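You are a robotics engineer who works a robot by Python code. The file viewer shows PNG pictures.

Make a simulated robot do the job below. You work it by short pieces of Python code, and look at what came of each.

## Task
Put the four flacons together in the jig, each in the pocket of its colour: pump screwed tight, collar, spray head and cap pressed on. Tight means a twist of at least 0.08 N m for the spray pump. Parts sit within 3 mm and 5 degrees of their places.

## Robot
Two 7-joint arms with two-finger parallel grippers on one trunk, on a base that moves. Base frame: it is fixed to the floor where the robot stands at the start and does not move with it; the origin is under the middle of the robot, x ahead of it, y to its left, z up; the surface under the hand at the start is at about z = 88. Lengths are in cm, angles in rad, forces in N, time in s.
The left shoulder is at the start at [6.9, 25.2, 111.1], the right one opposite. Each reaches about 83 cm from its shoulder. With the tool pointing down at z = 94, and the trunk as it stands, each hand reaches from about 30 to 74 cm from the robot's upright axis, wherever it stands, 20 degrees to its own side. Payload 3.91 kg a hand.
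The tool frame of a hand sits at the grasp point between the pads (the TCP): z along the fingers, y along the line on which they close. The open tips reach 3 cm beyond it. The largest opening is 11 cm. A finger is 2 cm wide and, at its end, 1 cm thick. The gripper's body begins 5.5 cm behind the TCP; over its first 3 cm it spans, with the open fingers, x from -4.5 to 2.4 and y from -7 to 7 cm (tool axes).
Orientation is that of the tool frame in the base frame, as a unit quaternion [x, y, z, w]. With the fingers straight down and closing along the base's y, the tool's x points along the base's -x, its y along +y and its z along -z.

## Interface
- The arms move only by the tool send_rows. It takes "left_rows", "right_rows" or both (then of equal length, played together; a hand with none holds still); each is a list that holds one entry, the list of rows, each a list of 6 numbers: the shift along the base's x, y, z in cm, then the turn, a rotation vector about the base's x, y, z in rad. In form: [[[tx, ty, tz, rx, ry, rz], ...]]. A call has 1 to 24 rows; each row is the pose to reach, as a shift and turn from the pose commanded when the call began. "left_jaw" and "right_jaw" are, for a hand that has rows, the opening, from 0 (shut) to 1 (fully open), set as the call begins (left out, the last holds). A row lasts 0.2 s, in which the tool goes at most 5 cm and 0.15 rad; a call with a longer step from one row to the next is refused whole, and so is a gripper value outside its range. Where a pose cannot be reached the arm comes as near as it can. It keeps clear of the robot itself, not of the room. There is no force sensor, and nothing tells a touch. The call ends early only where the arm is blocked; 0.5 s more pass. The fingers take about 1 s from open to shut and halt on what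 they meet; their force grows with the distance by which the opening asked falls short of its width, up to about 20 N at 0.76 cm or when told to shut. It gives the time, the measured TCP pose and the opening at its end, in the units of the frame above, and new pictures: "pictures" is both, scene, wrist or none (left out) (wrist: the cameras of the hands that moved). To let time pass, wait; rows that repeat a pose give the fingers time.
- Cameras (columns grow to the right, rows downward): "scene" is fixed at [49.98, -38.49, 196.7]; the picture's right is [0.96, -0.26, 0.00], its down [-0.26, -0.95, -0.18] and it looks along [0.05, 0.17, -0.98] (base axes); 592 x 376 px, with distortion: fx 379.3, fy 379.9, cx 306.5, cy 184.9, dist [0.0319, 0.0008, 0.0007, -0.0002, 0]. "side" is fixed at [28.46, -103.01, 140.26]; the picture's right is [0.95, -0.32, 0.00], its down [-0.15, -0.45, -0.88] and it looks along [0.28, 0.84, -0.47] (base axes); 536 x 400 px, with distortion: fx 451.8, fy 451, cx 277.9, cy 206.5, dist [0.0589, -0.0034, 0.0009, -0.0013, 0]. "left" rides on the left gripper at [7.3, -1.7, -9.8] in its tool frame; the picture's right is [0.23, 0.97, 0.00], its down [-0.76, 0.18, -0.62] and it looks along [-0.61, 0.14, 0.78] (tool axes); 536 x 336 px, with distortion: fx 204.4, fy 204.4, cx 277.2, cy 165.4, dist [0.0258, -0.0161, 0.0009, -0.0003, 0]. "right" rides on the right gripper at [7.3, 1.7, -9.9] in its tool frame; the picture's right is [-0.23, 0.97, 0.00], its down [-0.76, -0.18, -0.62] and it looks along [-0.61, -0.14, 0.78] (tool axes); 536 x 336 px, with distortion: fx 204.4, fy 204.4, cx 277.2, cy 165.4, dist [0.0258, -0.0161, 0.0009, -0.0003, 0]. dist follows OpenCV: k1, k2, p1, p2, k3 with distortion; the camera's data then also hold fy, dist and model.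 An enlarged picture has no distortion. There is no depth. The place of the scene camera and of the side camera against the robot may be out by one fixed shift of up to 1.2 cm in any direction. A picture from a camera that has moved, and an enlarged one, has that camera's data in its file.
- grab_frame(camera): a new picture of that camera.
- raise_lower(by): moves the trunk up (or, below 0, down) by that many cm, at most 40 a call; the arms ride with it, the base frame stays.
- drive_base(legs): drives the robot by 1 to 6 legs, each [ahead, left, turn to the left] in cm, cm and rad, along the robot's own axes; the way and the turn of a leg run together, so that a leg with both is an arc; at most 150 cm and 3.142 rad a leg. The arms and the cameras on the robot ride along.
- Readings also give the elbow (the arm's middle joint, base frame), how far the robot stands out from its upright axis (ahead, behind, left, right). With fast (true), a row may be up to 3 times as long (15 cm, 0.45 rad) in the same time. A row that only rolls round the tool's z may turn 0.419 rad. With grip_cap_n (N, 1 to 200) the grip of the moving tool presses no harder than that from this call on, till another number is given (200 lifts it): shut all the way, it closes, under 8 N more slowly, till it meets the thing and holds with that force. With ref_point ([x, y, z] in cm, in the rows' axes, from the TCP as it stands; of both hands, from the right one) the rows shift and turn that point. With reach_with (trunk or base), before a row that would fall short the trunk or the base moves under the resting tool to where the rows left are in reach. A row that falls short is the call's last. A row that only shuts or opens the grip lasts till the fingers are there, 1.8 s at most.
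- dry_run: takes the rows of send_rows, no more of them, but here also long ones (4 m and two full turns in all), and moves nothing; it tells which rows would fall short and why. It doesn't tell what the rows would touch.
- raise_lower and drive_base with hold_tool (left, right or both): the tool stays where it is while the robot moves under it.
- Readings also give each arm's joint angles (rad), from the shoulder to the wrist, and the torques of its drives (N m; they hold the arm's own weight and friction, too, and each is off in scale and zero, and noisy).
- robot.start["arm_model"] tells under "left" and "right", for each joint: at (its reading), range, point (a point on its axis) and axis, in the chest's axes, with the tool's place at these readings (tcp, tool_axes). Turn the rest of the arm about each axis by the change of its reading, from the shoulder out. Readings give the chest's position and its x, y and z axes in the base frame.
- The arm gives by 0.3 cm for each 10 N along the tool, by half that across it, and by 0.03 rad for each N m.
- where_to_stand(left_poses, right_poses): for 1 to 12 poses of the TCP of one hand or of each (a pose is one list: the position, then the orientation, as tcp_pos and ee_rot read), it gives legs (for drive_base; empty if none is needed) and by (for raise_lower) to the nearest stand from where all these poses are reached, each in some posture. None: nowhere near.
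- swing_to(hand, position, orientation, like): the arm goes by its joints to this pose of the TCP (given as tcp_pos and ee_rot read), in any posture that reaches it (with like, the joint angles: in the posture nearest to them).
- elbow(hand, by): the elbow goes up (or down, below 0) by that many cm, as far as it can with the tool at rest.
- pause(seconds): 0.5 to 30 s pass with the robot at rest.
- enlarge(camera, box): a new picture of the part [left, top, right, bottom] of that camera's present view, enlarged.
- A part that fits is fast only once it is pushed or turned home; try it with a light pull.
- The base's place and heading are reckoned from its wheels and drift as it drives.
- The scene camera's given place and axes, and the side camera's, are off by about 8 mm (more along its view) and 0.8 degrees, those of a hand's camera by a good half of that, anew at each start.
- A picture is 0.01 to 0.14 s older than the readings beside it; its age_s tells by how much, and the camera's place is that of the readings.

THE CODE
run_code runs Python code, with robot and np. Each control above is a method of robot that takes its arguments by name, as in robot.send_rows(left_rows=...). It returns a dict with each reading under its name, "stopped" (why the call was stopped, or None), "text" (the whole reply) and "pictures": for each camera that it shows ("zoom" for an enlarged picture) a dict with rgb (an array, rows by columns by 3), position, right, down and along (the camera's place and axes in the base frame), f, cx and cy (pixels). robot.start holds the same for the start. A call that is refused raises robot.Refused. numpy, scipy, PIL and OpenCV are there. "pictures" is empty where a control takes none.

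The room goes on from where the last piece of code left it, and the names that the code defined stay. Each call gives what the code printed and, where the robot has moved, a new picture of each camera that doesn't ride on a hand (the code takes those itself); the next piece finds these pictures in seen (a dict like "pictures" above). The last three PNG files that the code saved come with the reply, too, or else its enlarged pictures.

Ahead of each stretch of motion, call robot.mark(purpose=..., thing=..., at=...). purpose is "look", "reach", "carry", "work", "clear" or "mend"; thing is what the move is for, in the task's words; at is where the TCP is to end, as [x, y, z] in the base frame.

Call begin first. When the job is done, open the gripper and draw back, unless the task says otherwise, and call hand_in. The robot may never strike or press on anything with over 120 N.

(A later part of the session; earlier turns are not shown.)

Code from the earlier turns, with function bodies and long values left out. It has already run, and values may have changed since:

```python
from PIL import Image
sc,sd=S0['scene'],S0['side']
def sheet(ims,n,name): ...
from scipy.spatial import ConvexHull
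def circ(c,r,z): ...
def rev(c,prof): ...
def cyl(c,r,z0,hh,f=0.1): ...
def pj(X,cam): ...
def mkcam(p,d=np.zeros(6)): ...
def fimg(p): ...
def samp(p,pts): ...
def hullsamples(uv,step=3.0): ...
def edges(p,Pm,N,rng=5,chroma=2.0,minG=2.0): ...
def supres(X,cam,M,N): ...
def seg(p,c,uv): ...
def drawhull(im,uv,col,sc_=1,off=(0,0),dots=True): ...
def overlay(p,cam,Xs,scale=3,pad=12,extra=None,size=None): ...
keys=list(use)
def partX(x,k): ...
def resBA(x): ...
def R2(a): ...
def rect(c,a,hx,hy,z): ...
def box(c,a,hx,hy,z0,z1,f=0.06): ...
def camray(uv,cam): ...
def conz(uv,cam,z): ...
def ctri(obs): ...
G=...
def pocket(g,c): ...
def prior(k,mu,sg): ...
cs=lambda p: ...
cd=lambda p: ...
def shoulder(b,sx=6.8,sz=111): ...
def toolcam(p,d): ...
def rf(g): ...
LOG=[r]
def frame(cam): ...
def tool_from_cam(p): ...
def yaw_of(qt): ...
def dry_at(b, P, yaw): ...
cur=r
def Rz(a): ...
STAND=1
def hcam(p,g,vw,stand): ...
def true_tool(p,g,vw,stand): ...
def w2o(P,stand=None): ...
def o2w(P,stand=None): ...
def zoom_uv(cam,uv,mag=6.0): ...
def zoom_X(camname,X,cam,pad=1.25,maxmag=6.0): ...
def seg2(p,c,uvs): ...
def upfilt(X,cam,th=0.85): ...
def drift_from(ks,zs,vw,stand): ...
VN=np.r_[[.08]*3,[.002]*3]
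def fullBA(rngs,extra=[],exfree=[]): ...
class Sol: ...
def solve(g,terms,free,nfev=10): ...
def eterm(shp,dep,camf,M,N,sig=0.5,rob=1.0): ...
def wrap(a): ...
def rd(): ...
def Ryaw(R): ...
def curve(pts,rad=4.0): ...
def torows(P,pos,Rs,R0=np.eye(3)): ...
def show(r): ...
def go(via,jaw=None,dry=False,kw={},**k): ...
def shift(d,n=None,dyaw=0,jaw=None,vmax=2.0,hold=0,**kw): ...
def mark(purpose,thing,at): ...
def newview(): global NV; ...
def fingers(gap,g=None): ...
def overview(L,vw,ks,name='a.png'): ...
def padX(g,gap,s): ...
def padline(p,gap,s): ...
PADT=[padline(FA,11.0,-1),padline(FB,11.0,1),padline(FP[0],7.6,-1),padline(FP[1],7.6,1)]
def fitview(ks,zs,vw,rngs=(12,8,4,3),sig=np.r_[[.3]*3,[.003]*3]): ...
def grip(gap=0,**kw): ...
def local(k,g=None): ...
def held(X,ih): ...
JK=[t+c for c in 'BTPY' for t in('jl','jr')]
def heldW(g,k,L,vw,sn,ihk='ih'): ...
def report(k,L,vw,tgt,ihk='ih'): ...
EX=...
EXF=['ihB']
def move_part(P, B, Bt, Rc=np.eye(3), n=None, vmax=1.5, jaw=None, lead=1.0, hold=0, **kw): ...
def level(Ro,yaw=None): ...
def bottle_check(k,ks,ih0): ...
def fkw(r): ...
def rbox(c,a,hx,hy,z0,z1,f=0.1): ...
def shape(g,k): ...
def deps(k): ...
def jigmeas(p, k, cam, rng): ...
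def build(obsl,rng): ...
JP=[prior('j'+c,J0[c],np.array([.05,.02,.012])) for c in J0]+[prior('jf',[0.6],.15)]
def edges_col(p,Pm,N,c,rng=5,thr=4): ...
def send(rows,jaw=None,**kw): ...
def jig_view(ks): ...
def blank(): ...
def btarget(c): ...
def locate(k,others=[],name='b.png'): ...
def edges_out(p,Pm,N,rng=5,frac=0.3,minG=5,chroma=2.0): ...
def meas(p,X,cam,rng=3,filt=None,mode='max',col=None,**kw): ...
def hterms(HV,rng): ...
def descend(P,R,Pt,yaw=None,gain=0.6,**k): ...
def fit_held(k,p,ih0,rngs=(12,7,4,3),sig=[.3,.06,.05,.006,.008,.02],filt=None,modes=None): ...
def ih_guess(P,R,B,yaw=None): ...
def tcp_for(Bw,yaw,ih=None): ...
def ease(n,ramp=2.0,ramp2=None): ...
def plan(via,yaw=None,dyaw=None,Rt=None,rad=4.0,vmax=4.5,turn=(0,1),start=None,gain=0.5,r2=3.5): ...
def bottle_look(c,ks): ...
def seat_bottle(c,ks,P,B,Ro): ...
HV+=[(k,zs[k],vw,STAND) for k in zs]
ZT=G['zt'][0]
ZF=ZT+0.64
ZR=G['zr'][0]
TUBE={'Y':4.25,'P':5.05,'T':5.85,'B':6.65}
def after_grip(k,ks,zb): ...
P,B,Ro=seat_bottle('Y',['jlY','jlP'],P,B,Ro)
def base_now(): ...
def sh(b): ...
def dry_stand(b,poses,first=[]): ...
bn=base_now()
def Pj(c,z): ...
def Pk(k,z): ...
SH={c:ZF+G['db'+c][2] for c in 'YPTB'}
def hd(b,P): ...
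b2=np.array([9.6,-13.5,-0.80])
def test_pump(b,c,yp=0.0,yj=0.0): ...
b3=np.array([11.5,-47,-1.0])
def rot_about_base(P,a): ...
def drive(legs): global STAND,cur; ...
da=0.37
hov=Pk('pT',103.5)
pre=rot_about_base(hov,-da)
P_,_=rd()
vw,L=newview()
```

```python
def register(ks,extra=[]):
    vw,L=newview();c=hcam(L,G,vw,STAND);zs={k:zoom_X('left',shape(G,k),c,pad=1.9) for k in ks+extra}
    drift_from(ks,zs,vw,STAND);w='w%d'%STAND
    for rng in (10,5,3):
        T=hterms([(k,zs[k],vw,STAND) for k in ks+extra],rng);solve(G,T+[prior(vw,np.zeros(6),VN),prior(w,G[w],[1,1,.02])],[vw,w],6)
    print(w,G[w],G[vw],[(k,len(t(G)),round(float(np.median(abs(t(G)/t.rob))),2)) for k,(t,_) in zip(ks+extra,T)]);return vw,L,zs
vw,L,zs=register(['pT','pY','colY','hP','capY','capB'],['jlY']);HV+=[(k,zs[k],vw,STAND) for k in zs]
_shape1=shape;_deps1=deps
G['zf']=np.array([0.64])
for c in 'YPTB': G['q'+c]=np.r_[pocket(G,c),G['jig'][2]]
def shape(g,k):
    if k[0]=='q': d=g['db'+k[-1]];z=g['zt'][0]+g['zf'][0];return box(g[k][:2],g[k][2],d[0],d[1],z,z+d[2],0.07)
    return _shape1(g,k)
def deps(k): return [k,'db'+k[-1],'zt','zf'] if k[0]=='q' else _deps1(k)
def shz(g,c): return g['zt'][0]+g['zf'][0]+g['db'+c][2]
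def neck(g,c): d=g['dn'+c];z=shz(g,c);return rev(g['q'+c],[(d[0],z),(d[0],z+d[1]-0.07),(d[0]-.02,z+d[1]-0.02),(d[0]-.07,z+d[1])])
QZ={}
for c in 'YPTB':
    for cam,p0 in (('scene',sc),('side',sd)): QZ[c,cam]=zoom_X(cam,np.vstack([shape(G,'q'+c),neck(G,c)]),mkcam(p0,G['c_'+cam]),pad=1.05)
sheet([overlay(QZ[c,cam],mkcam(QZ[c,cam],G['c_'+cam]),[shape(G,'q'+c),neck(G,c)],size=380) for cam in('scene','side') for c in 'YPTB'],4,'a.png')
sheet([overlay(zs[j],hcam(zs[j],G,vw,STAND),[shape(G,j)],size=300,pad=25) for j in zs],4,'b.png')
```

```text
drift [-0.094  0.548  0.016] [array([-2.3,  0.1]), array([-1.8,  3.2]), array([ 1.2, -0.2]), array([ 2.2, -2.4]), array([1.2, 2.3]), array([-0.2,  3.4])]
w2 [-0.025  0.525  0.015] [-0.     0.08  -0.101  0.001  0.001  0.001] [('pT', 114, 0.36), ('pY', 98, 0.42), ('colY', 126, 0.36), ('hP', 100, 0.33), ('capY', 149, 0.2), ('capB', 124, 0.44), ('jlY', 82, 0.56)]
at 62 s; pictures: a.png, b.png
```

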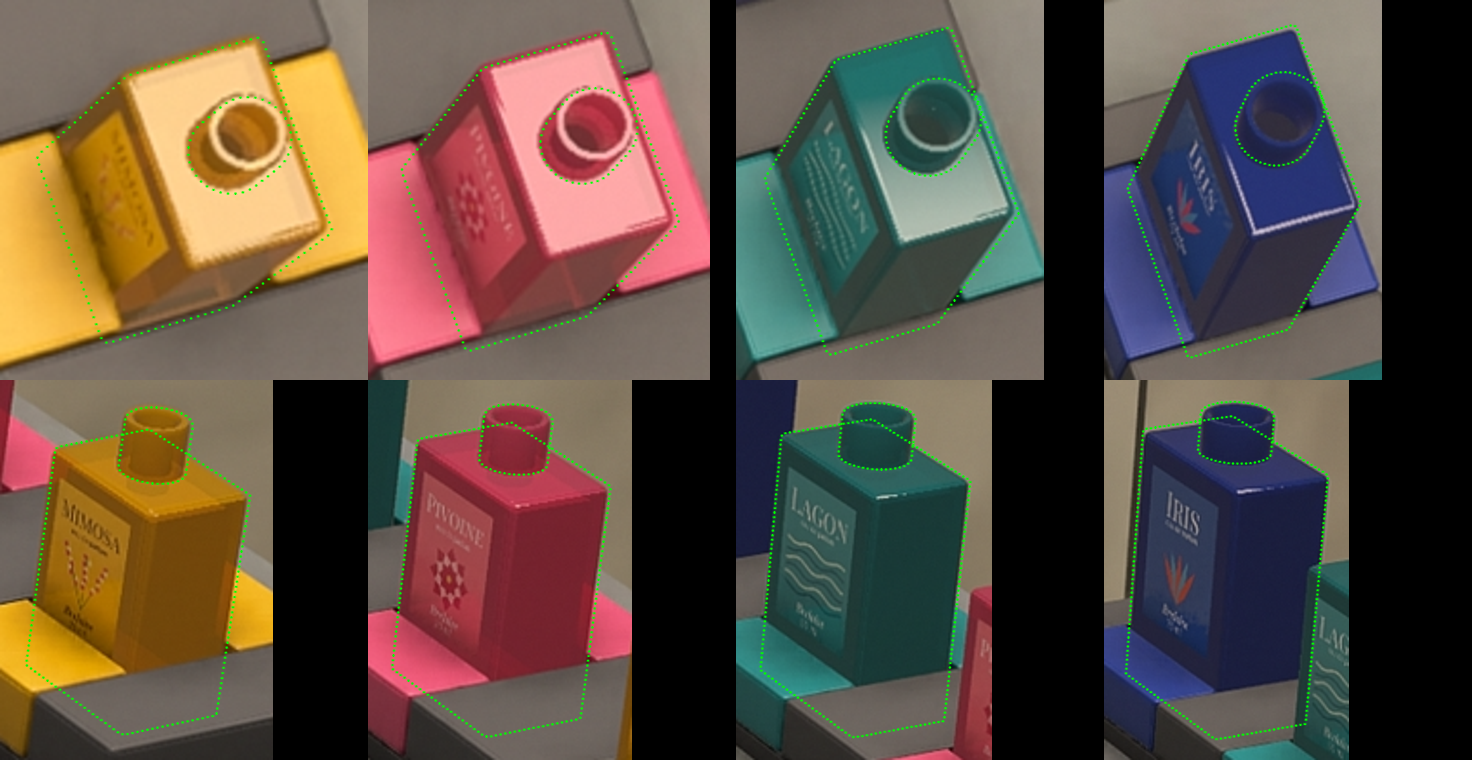

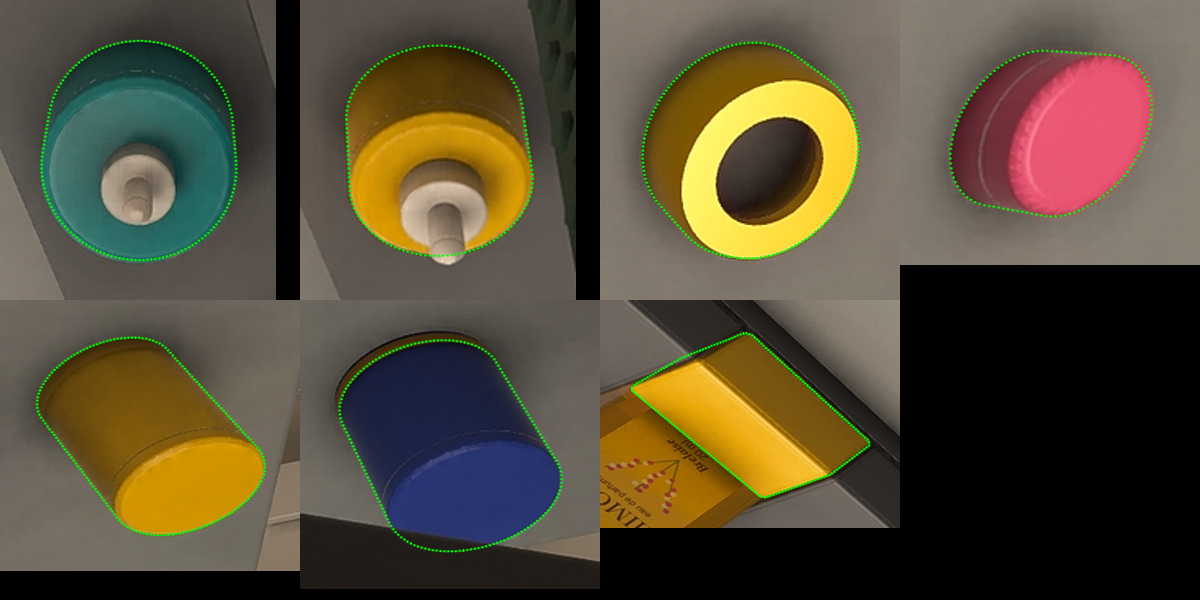

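```python
TH_=fullBA((3,),extra=PADT+EX+JP,exfree=EXF)
ZT=G['zt'][0];ZJ=ZT+G['jz'][0];ZR=G['zr'][0]
def qterms(c,p,camf,dep,rng=3,withneck=True):
    cam=camf(G);X=shape(G,'q'+c);top=X[X[:,2]>X[:,2].max()-0.2];uvt=pj(top,cam);uvn=pj(neck(G,c),cam)
    d=pj(np.array([top.mean(0),top.mean(0)-[0,0,1]]),cam);d=d[1]-d[0];dn=d/np.linalg.norm(d)
    hull_n=ConvexHull(uvn).equations;hull_b=ConvexHull(pj(X,cam)).equations
    f=lambda Pm,N:((Pm@dn)<(uvt@dn).max()+np.linalg.norm(d)*0.6)&((Pm@hull_n[:,:2].T+hull_n[:,2]).max(1)>3)&((N@dn)<0.3)
    M,N=meas(p,X,cam,rng,f);T=[eterm(lambda g:shape(g,'q'+c),deps('q'+c)+dep,camf,M,N)];T[0][0].M=M
    if withneck:
        M,N=meas(p,neck(G,c),cam,rng,lambda Pm,N:(Pm@hull_b[:,:2].T+hull_b[:,2]).max(1)>2);T.append(eterm(lambda g:neck(g,c),deps('q'+c)+['dn'+c]+dep,camf,M,N));T[1][0].M=M
    return T
for it in range(2):
    T=[]
    for (c,cam),p in QZ.items(): T+=qterms(c,p,lambda g,p=p,cam=cam:mkcam(p,g['c_'+cam]),[])
    T+=[prior('q'+c,np.r_[pocket(G,c),G['jig'][2]],np.array([.1,.1,.02])) for c in 'YPTB']+[prior('dn'+c,[r_,1.1,r_-.18],np.array([.02,.05,.02])) for c,r_ in zip('YPTB',(.65,.75,.9,1.0))]
    s,sv=solve(G,T,['q'+c for c in 'YPTB']+['dn'+c for c in 'YPTB']+['zf'])
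for c in 'YPTB': print(c,G['q'+c],G['q'+c][:2]-pocket(G,c),sv['q'+c],G['dn'+c],shz(G,c))
print(G['zf'],[ (k,G['d'+k]) for k in keys])
P,R=true_tool(L,G,vw,STAND);print(P,G['pT'],R[:2,2])
descend(P,R,Pk('pT',ZR+3.25));grip(grip_cap_n=12)
vw,L=newview();P,R=true_tool(L,G,vw,STAND);ih0=ih_guess(P,R,Pk('pT',ZR));print(ih0)
zh=zoom_X('left',held(local('pT'),ih0),toolcam(L,G['c_left']),pad=1.6);Image.fromarray(zh['rgb']).resize((1072,672),Image.BICUBIC).save('a.png')
zsd=zoom_X('side',shape(G,'pT'),mkcam(sd,G['c_side']));Image.fromarray(zsd['rgb']).resize((1072,792),Image.BICUBIC).save('b.png')
```

```text
940.5121698808315
c_scene [ 0.445 -0.918 -0.508 -0.012 -0.005 -0.021] [0.113 0.096 0.091 0.001 0.001 0.001]
c_side [ 0.321 -0.193 -0.129 -0.    -0.001  0.005] [0.175 0.069 0.12  0.    0.001 0.001]
c_left [ 0.206  0.31  -0.963  0.002 -0.001  0.   ] [0.013 0.017 0.054 0.001 0.001 0.001]
pad [0.962 0.017] [0.012 0.016]
zt [87.684] [0.065]
zr [95.278] [0.061]
jig [89.601 -7.034  0.048] [0.095 0.109 0.002]
jz [2.156 3.61 ] [0.013 0.004]
v0 [-0.041 -0.09   0.082  0.    -0.003 -0.   ] [0.058 0.053 0.048 0.001 0.001 0.001]
v1 [ 0.022 -0.039  0.074  0.002 -0.    -0.   ] [0.058 0.056 0.05  0.001 0.001 0.001]
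v16 [ 0.005 -0.049 -0.099  0.     0.002 -0.   ] [0.039 0.036 0.036 0.001 0.001 0.001]
v2 [ 0.086  0.067  0.026 -0.    -0.002  0.002] [0.044 0.044 0.04  0.001 0.001 0.001]
v27 [-0.059 -0.048 -0.065  0.001 -0.001 -0.001] [0.037 0.036 0.029 0.001 0.001 0.001]
v3 [-0.032  0.042  0.071 -0.    -0.001  0.   ] [0.04  0.038 0.034 0.001 0.001 0.001]
v33 [-0.     0.068 -0.086  0.001  0.001  0.001] [0.08  0.065 0.054 0.001 0.001 0.002]
v4 [-0.006 -0.059 -0.067  0.     0.     0.   ] [0.04  0.039 0.036 0.001 0.001 0.001]
v5 [-0.057  0.007  0.006 -0.003  0.001 -0.001] [0.048 0.041 0.04  0.001 0.001 0.001]
v8 [ 0.017  0.042  0.057  0.     0.002 -0.   ] [0.048 0.04  0.04  0.001 0.001 0.001]
w1 [0.004 1.155 0.022] [0.083 0.086 0.001]
w2 [-0.018  0.526  0.016] [0.115 0.118 0.002]
Y [ 90.196 -19.495   0.05 ] [-0.001  0.063] [0.01  0.011 0.007] [0.638 1.144 0.47 ] 93.21235773119447
P [ 89.799 -11.307   0.029] [-0.007  0.041] [0.012 0.014 0.007] [0.742 1.132 0.57 ] 94.03731327335838
T [89.39  -2.885  0.051] [-0.016  0.048] [0.012 0.014 0.006] [0.893 1.132 0.72 ] 94.82560459149335
B [88.98   5.612  0.043] [-0.015 -0.092] [0.011 0.014 0.005] [0.99  1.129 0.82 ] 95.65215158276553
[0.579] [('capY', array([1.541, 3.584])), ('capB', array([1.881, 3.589])), ('capT', array([1.782, 3.591])), ('capP', array([1.638, 3.648])), ('colY', array([1.205, 1.574])), ('colT', array([1.443, 1.604])), ('colP', array([1.299, 1.584])), ('colB', array([1.554, 1.594])), ('hP', array([0.597, 1.219])), ('hB', array([0.598, 1.202])), ('hT', array([0.598, 1.203])), ('hY', array([0.593, 1.213])), ('pP', array([1.066, 1.298])), ('pB', array([1.285, 1.308])), ('pY', array([0.97 , 1.292])), ('pT', array([1.213, 1.306]))]
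[ 56.391 -18.902 103.353] [ 56.548 -19.019] [ 0.    -0.004]
t 63.2 tcp(w) [ 56.545 -19.148  98.66 ] yaw 1.060 zax [-0.001  0.002] gap 4.99 stopped None 
  q [1.531, 1.196, -1.494, 2.19, 1.401, -1.492, 2.875] tau [7.08, 1.43, 8.0, 1.32, -0.26, 0.36, 0.14] elbow [61.72, 10.91, 120.34] chest z 124.42
t 64.8 tcp(w) [ 56.495 -19.149  98.66 ] yaw 1.061 zax [-0.003  0.001] gap 2.42 stopped None 
  q [1.531, 1.196, -1.494, 2.19, 1.401, -1.494, 2.875] tau [7.71, 1.94, 8.8, 1.73, -0.36, 0.01, 0.12] elbow [61.34, 10.93, 120.39] chest z 124.41
[0.067 0.027 3.403 0.001 0.    0.   ]
at 65 s; pictures: scene, side, a.png, b.png
```

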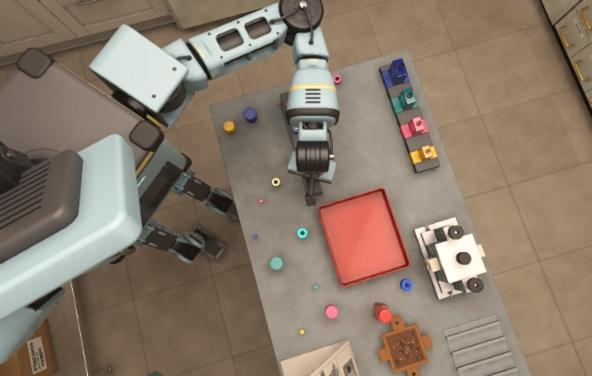

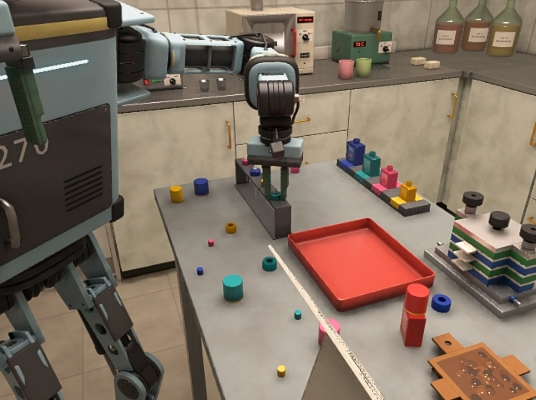

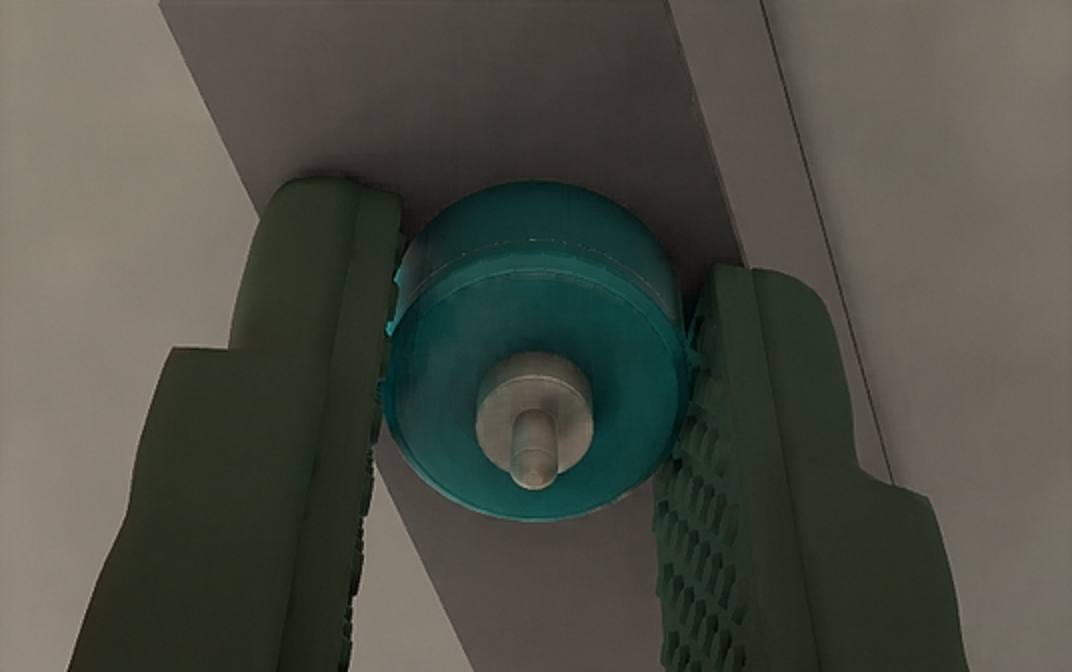

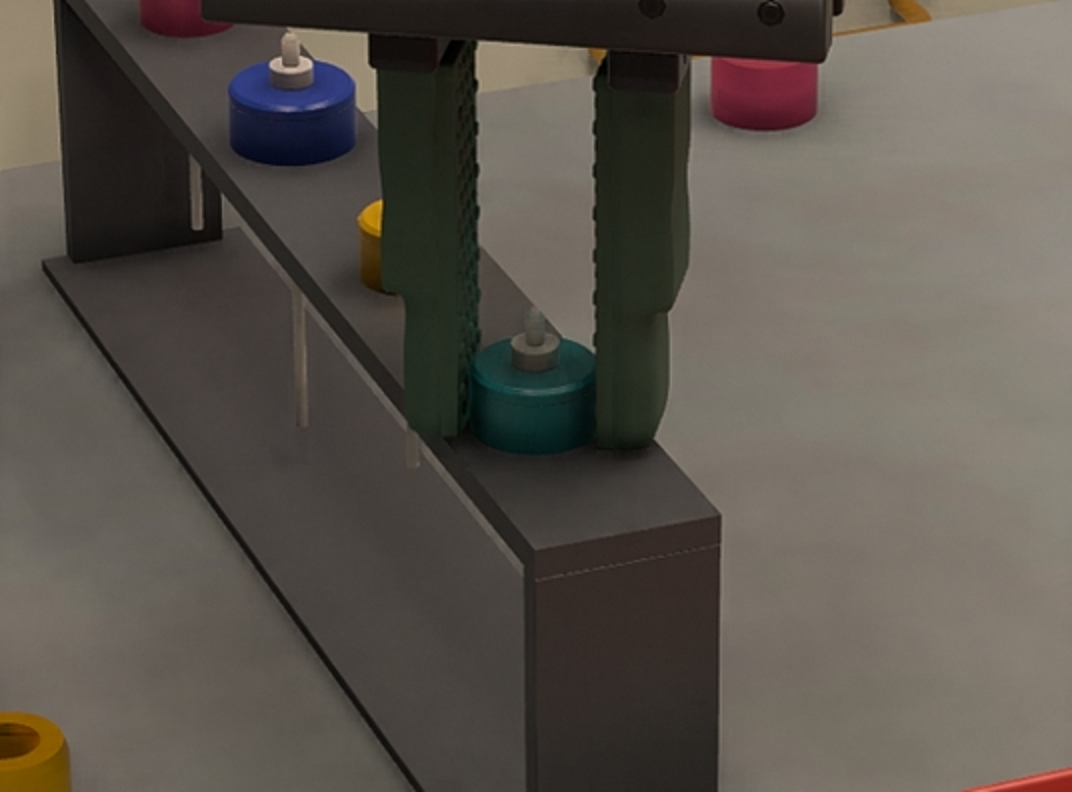

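```python
sidefilt=lambda Pm,N:abs(N@np.array([0.985,0.17]))<0.8
im=fit_held('pT',zh,[ih0[0],0.015,ih0[2],0,0,0],sig=[.15,.04,.08,.005,.006,.001],rngs=(14,8,4,3),modes=['col','col','col','max'],filt=sidefilt);im.save('c.png')
def ntop(c): return shz(G,c)+G['dn'+c][1]
def pump_carry(c,yaw,mid=[]):
    P,_=rd();jb=tcp_for(np.r_[G['q'+c][:2],ntop(c)+TUBE[c]+0.7],yaw)
    mark('carry',NAME[c]+' pump',jb-[0,0,TUBE[c]+1.5])
    top=P+[0,0,TUBE[c]+3.2]
    return go([top]+mid+[jb+[0,0,1.8],jb],dyaw=yaw-Ryaw(rd()[1]),rad=[2.2]+[8]*len(mid)+[1.6],turn=(0.2,0.95),vmax=4.0)
NAME={'Y':'yellow','P':'pink','T':'teal','B':'blue'}
pump_carry('T',2.26)
vw,L=newview();overview(L,vw,JK+['q'+c for c in 'YPTB'])
zsd=zoom_X('side',np.vstack([neck(G,'T'),heldW(G,'pT',L,vw,STAND)]),mkcam(sd,G['c_side']),pad=1.1)
def tubeX(c,l0=0,l1=None): return rev((0,0),[(0.115,-l0),(0.115,-(TUBE[c] if l1 is None else l1))])
P,R=true_tool(L,G,vw,STAND);overlay(zsd,cd(zsd),[neck(G,'T'),heldW(G,'pT',L,vw,STAND),held(tubeX('T'),G['ih'])@R.T+P],size=800,pad=30).save('b.png')
```

```text
in hand [0.016 0.015 3.26  0.001 0.001 0.   ] [0.012 0.006 0.021 0.005 0.006 0.001] 94 0.34
t 68.1 tcp(w) [ 89.342  -2.733 105.56 ] yaw 2.255 zax [ 0.005 -0.004] gap 2.42 stopped None 
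  q [1.684, 1.18, -1.375, 0.913, 1.477, -1.625, 2.8] tau [10.32, 0.9, 7.95, 1.94, 0.03, 0.01, 0.09] elbow [61.99, 10.02, 123.27] chest z 124.44
at 68 s; pictures: scene, side, c.png, a.png, b.png
```

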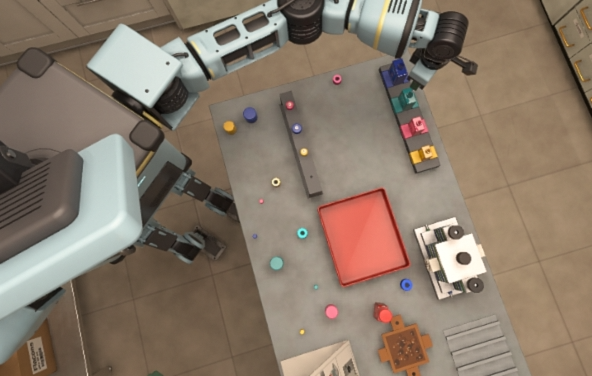

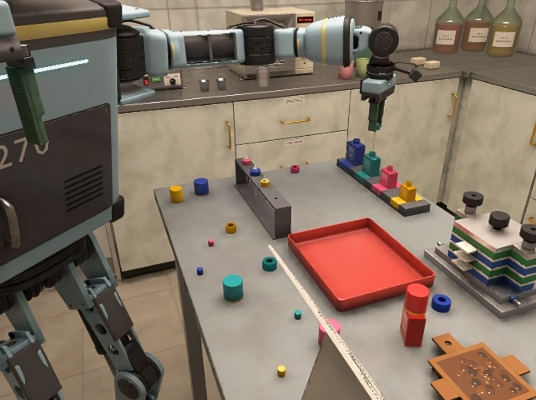

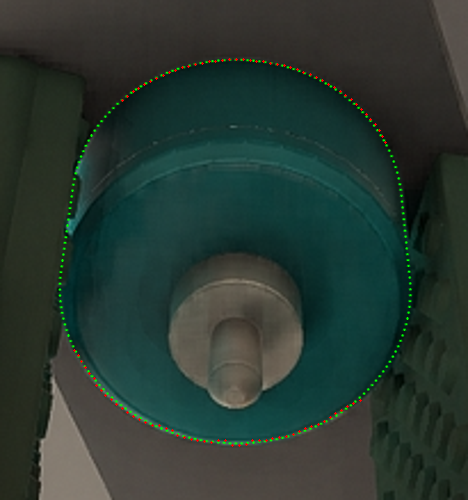

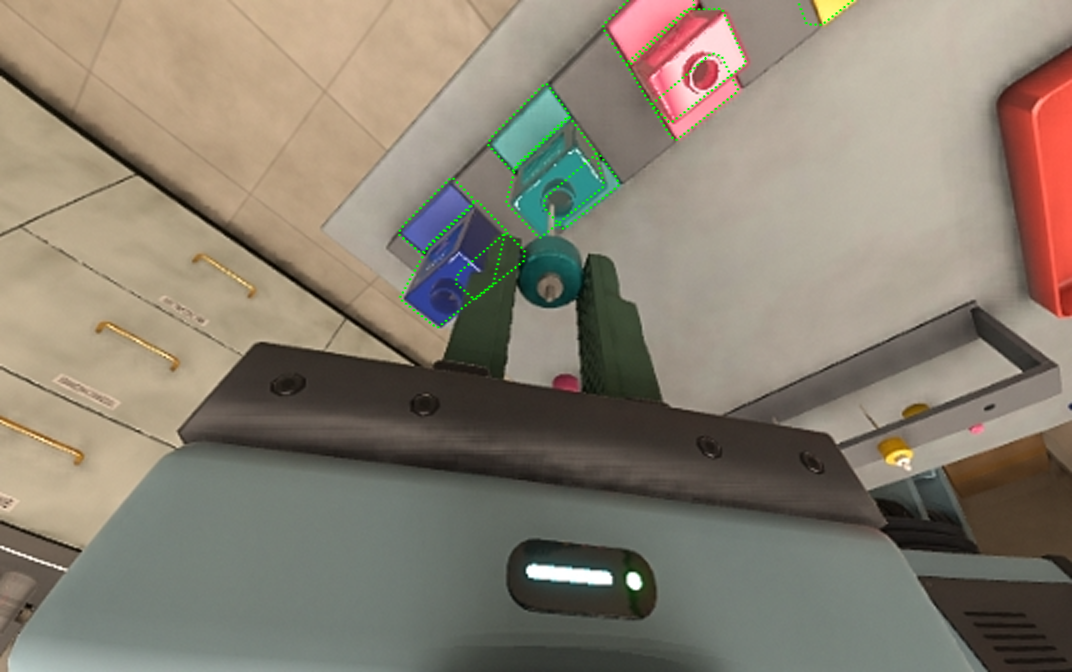

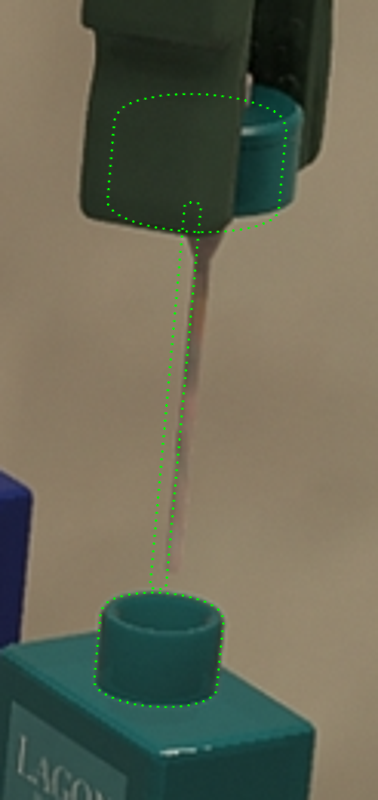

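```python
def finger_boxes(gap):
    out=[]
    for s in(-1,1):
        y0=s*(gap/2-0.02)
        out.append(np.array([[x,y,z] for x in(-1.05,1.05) for y in(y0,y0+s*1.1) for z in(0,3.03)]))
        out.append(np.array([[x,y,z] for x in(-1.1,1.1) for y in(y0,y0+s*1.75) for z in(-5.5,0.75)]))
    out.append(np.array([[x,y,z] for x in(-4.5,2.4) for y in(-7,7) for z in(-5.5,-7)]))
    return out
def outside(M,uvs,m=3):
    ok=np.ones(len(M),bool)
    for uv in uvs:
        E=ConvexHull(uv).equations;ok&=(M@E[:,:2].T+E[:,2]).max(1)>m
    return ok
def safe_pj(X,cam):
    d=(X-cam['o'])@cam['R'][2];return pj(X[d>0.5],cam) if (d>0.5).sum()>3 else None
STK={c:[] for c in 'YPTB'}   # what is on each flacon: list of (part key, bottom height above the shoulder)
def stack_shapes(g,c):
    out=[shape(g,'q'+c),neck(g,c)]
    for k,z in STK[c]: out.append(local(k,g)+np.r_[g['q'+c][:2],shz(g,c)+z])
    return out
def hand_occl(p,hk):
    tc=toolcam(p,G['c_left']);Xs=finger_boxes(cur['left_finger_gap'])
    if hk: Xs.append(held(local(hk),G['ih']))
    if hk and hk[0]=='p': Xs.append(held(tubeX(hk[-1]),G['ih']))
    return [u for u in (safe_pj(X,tc) for X in Xs) if u is not None]
def jig_terms(zs,vw,hk,rng):
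    T=[]
    for k,p in zs.items():
        camf=lambda g,p=p,sn=STAND:hcam(p,g,vw,sn);cam=camf(G);oc=hand_occl(p,hk);c=k[-1]
        if k[0]=='j':
            M,N=jigmeas(p,k,cam,rng);oc+=[u for cc in 'YPTB' for u in (safe_pj(X,cam) for X in stack_shapes(G,cc)) if u is not None];shp=lambda g,k=k:shape(g,k)
        else:
            X=shape(G,k);top=X[X[:,2]>X[:,2].max()-0.2];uvt=pj(top,cam);d=pj(np.array([top.mean(0),top.mean(0)-[0,0,1]]),cam);d=d[1]-d[0];dn=d/np.linalg.norm(d)
            Xu=X.copy();Xu[:,2]=np.maximum(Xu[:,2],ZJ+0.5);Eu=ConvexHull(pj(Xu,cam)).equations
            M,N=meas(p,X,cam,rng,lambda Pm,N:((Pm@Eu[:,:2].T+Eu[:,2]).max(1)<0.5),mode='col' if rng>3 else 'max',col=c)
            oc+=[u for u in (safe_pj(X_,cam) for X_ in stack_shapes(G,c)[1:]) if u is not None]+[u for cc in 'YPTB' if cc!=c for u in (safe_pj(X_,cam) for X_ in stack_shapes(G,cc)) if u is not None];shp=lambda g,k=k:shape(g,k)
            if rng>3: oc+=[pj(shape(G,t+c),cam) for t in('jl','jr')]
        ok=outside(M,oc,3+rng*0.5) if len(M) else np.zeros(0,bool)
        T.append(eterm(shp,deps(k)+[vw,'w%d'%STAND],camf,M[ok],N[ok]));T[-1][0].M=M[ok];T[-1][0].k=k
    return T
def jig_look(c,hk,rngs=(14,8,5,3),sig=np.r_[[.12]*3,[.002]*3],pic=None,freew=False):
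    vw,L=newview();cam=hcam(L,G,vw,STAND);zs={};oc=hand_occl(L,hk)
    for k in JK+['q'+cc for cc in 'YPTB']:
        uv=safe_pj(shape(G,k),cam)
        if uv is None: continue
        m=uv.mean(0)
        if 15<m[0]<521 and 10<m[1]<326 and outside(m[None],oc[4:5],3)[0] and abs('YPTB'.index(k[-1])-'YPTB'.index(c))<=2: zs[k]=zoom_X('left',shape(G,k),cam,pad=1.2)
    w='w%d'%STAND;w0=G[w].copy()
    for rng in rngs:
        T=jig_terms(zs,vw,hk,rng)
        s,sv=solve(G,T+[prior(vw,np.zeros(6),sig)]+([prior(w,w0,np.array([.5,.5,.002]))] if freew else []),[vw]+([w] if freew else []),6)
    print(vw,G[vw],sv[vw],[(t.k,len(t.M),round(float(np.median(abs(t(G)/t.rob))),2)) for t,_ in T if len(t.M)])
    if pic: sheet([overlay(zs[t.k],hcam(zs[t.k],G,vw,STAND),[shape(G,t.k)],size=300,pad=15,extra=t.M) for t,_ in T],5,pic)
    return vw,L,zs,T
vw,L,zs,T=jig_look('T','pT',pic='c.png')
tc=toolcam(L,G['c_left']);zh=zoom_X('left',np.vstack([held(local('pT'),G['ih']),held(tubeX('T'),G['ih'])]),tc,pad=1.25)
B,Ro=report('pT',L,vw,G['qT'][:2]);P,R=true_tool(L,G,vw,STAND)
def tool2w(X,L,vw,g=None):
    P,R=true_tool(L,G if g is None else g,vw,STAND);return X@R.T+P
def both(k,L,vw,zh,zsd,extra=[],name='b.png'):
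    Xs=[tool2w(held(X,G['ih']),L,vw) for X in [local(k)]+extra]+stack_shapes(G,k[-1])[1:]
    sheet([overlay(zh,hcam(zh,G,vw,STAND),Xs,size=750,pad=30),overlay(zsd,cd(zsd),Xs,size=750,pad=30)],2,name)
both('pT',L,vw,zh,zsd,[tubeX('T')])
```

```text
v36 [-0.31  -0.187 -0.237 -0.006  0.003  0.003] [0.02  0.021 0.01  0.001 0.001 0.   ] [('jrB', 61, 0.04), ('jlT', 43, 0.59), ('jrT', 58, 0.18), ('jlP', 48, 0.06), ('qP', 94, 0.48), ('qT', 74, 0.2), ('qB', 54, 0.23)]
tool [ 89.658  -2.607 105.551] yaw 2.2554 | part bottom [ 89.651  -2.629 102.292] axis [0.001 0.002] yaw 2.2555 | target - part [-0.261 -0.256]
at 68 s; pictures: c.png, b.png
```

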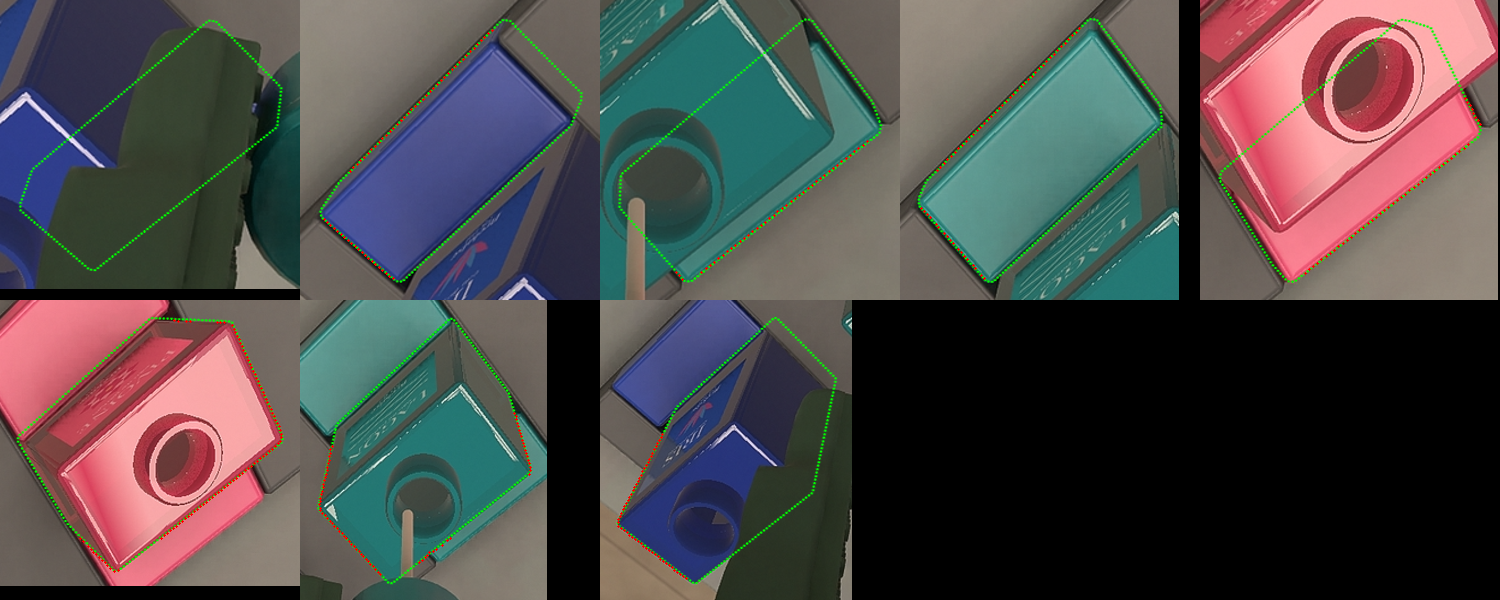

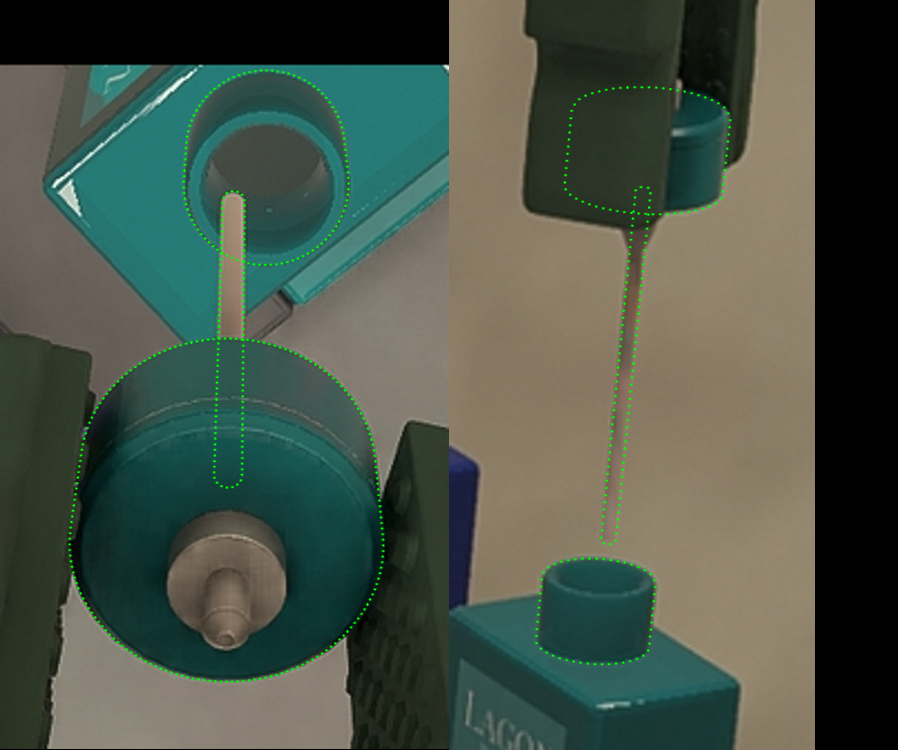

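```python
def part_look(k,extra=[],refit=False,pic=None,**kw):
    c=k[-1];vw,L,zs,T=jig_look(c,k,pic=pic,**kw);tc=toolcam(L,G['c_left'])
    Xh=tool2w(held(local(k),G['ih']),L,vw);Xt=np.vstack([Xh]+stack_shapes(G,c)[1:])
    zh=zoom_X('left',Xt,hcam(L,G,vw,STAND),pad=1.25);zsd=zoom_X('side',Xt,mkcam(sd,G['c_side']),pad=1.1)
    if refit: fit_held(k,zh,G['ih'].copy(),sig=[.1,.03,.15,.01,.02,.001],rngs=(8,4,3),modes=['col','col','max'],filt=sidefilt)
    B,Ro=report(k,L,vw,G['q'+c][:2]);print('bottom above shoulder',round(B[2]-shz(G,c),3));both(k,L,vw,zh,zsd,extra)
    global LAST;LAST=(vw,L,zh,zsd)
    return true_tool(L,G,vw,STAND)[0],B,Ro
move_part(P,B,np.r_[G['qT'][:2],ntop('T')+0.35],n=7,lead=0.2)
P,B,Ro=part_look('pT',pic='c.png')
```

```text
t 69.8 tcp(w) [89.248 -3.144 99.75 ] yaw 2.255 zax [ 0.005 -0.004] gap 2.42 stopped None 
  q [1.55, 1.166, -1.37, 0.904, 1.506, -1.499, 2.805] tau [10.06, 2.98, 8.13, 1.41, 0.07, 0.06, 0.03] elbow [61.79, 9.54, 120.93] chest z 124.44
v37 [-0.406 -0.16  -0.066 -0.005  0.003  0.002] [0.013 0.019 0.008 0.001 0.001 0.   ] [('jrB', 63, 0.08), ('jlT', 7, 0.63), ('jrT', 64, 0.12), ('jlP', 43, 0.07), ('qP', 96, 0.58), ('qT', 28, 0.14), ('qB', 25, 0.19)]
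tool [89.471 -2.972 99.659] yaw 2.256 | part bottom [89.464 -2.999 96.399] axis [0.001 0.003] yaw 2.256 | target - part [-0.073  0.114]
bottom above shoulder 1.574
at 70 s; pictures: scene, side, c.png, b.png
```

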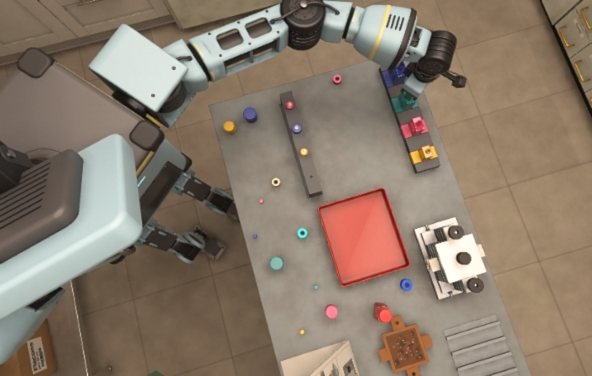

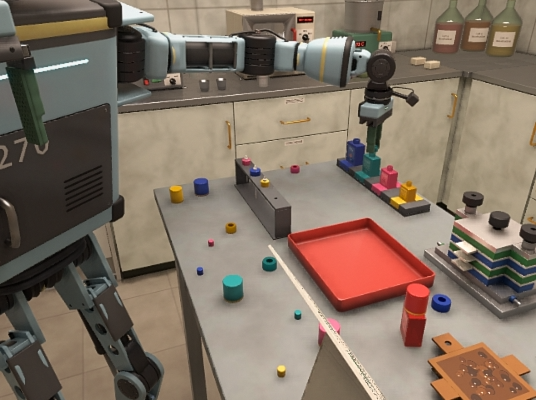

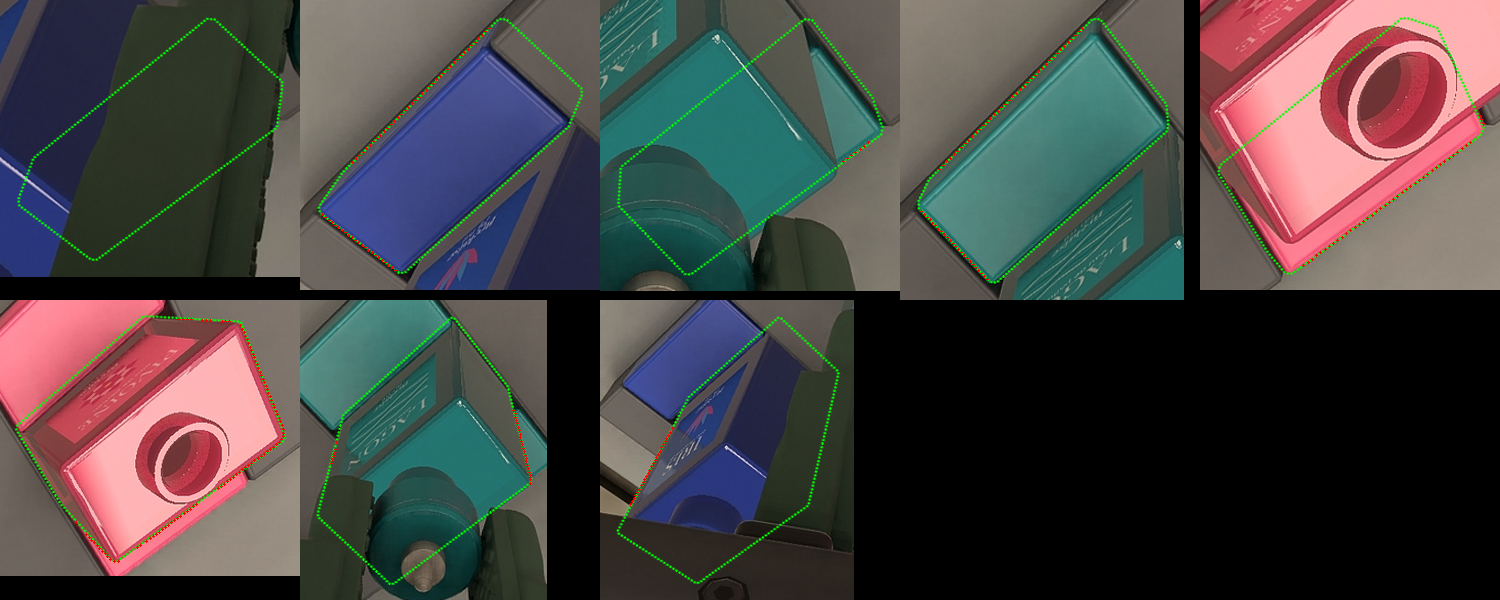

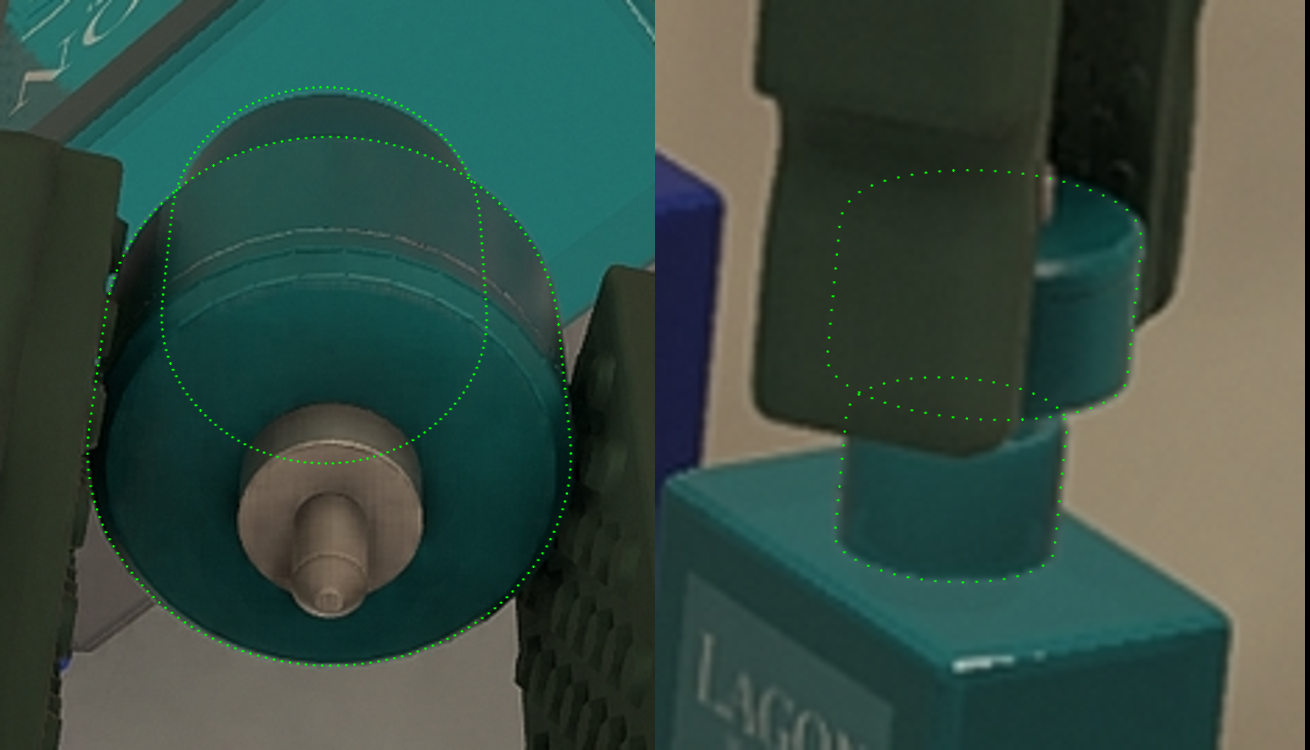

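```python
move_part(P,B,np.r_[G['qT'][:2]+[-0.015,0.02],shz(G,'T')+0.35],n=5,lead=0.25)
P,B,Ro=part_look('pT',refit=True)
```

```text
t 71.2 tcp(w) [89.068 -3.107 98.9  ] yaw 2.255 zax [ 0.005 -0.004] gap 2.44 stopped None 
  q [1.527, 1.166, -1.365, 0.899, 1.513, -1.478, 2.796] tau [6.6, 3.12, 5.05, 1.13, -0.3, -0.07, -0.03] elbow [61.79, 9.73, 120.6] chest z 124.53
v38 [-0.272 -0.179  0.044 -0.005  0.002  0.001] [0.018 0.017 0.008 0.001 0.001 0.   ] [('jrB', 63, 0.13), ('jlT', 6, 0.6), ('jrT', 64, 0.09), ('jlP', 42, 0.07), ('qP', 94, 0.59), ('qT', 30, 0.12), ('qB', 20, 0.24)]
in hand [ 0.031  0.028  3.123 -0.002  0.003  0.   ] [0.013 0.007 0.018 0.009 0.016 0.001] 103 0.16
tool [89.389 -2.832 98.827] yaw 2.2548 | part bottom [89.387 -2.886 95.704] axis [-0.003  0.005] yaw 2.2548 | target - part [0.003 0.001]
bottom above shoulder 0.879
at 71 s; pictures: scene, side, b.png
```

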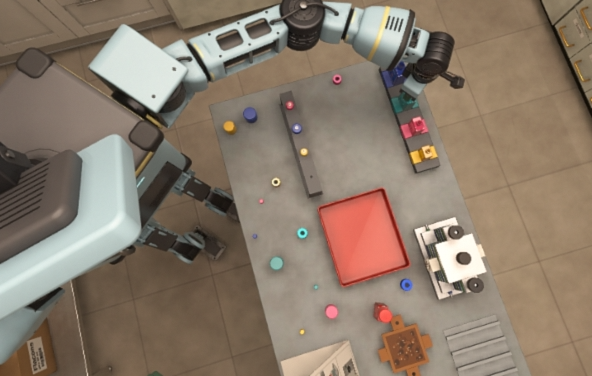

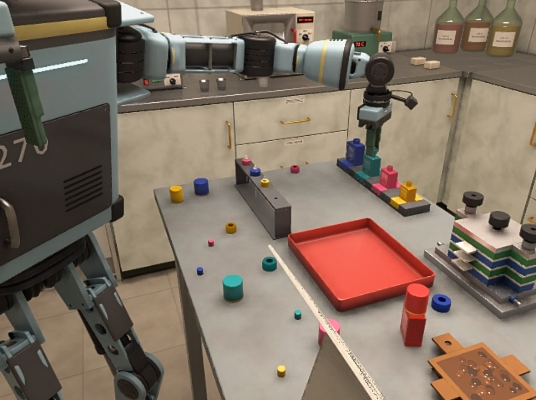

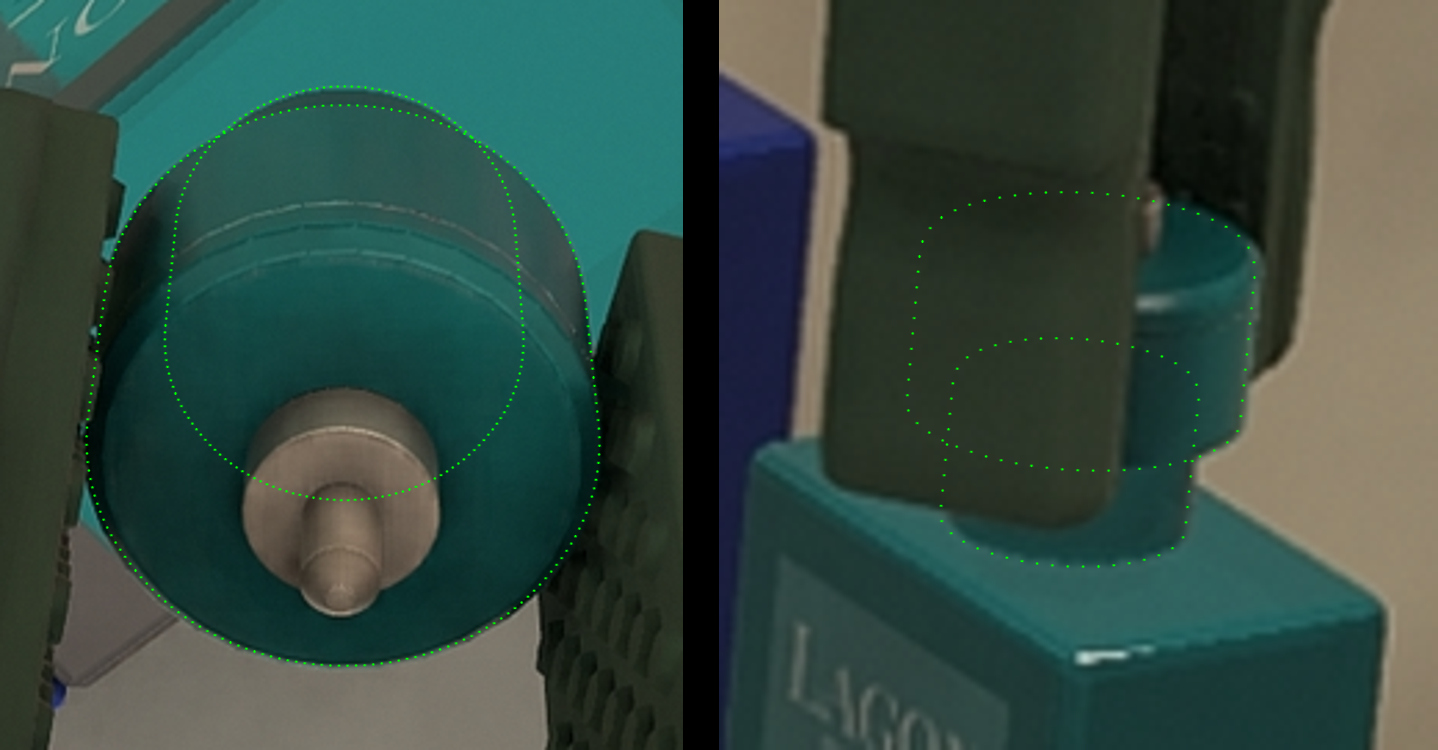

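```python
def twist(ang,dz=0.0,step=0.33,jaw=None,dxy=(0,0),**kw):
    n=int(np.ceil(abs(ang)/step))+1;e=ease(n,1.5)
    rows=[[*map(float,Rz(-G['w%d'%STAND][2])@np.array([dxy[0]*a,dxy[1]*a,dz*a])),0.0,0.0,float(ang*a)] for a in e]
    return send(rows,jaw,**kw)
mark('work','teal pump',P-[0,0,0.4])
try:
    twist(-2.8)
except robot.Refused as e: print('refused',e)
P,B,Ro=part_look('pT',refit=True,sig=np.r_[[.2]*3,[.003]*3],pic='c.png')
```

```text
t 73.7 tcp(w) [89.115 -2.906 98.56 ] yaw -0.544 zax [ 0.002 -0.009] gap 2.37 stopped None 
  q [1.545, 1.166, -1.415, 0.895, 1.545, -1.459, -0.003] tau [7.81, 3.64, 5.54, 0.43, -0.21, -0.44, 0.08] elbow [61.86, 9.62, 120.73] chest z 124.67
v39 [ 0.334 -0.195 -0.025  0.005 -0.003 -0.001] [0.007 0.012 0.006 0.001 0.    0.   ] [('jlB', 67, 0.12), ('jrB', 1, 1.12), ('jlT', 69, 0.26), ('jlP', 73, 0.2), ('jrP', 8, 0.85), ('jlY', 74, 0.29), ('jrY', 4, 0.74), ('qY', 31, 0.92), ('qP', 97, 0.78), ('qT', 30, 0.33), ('qB', 107, 1.11)]
in hand [ 0.072  0.018  2.801 -0.002  0.011  0.   ] [0.012 0.006 0.018 0.009 0.016 0.001] 80 0.17
tool [89.159 -2.682 98.52 ] yaw -0.5437 | part bottom [89.098 -2.654 95.719] axis [0.014 0.005] yaw -0.5437 | target - part [ 0.292 -0.231]
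bottom above shoulder 0.893
at 74 s; pictures: scene, side, c.png, b.png
```

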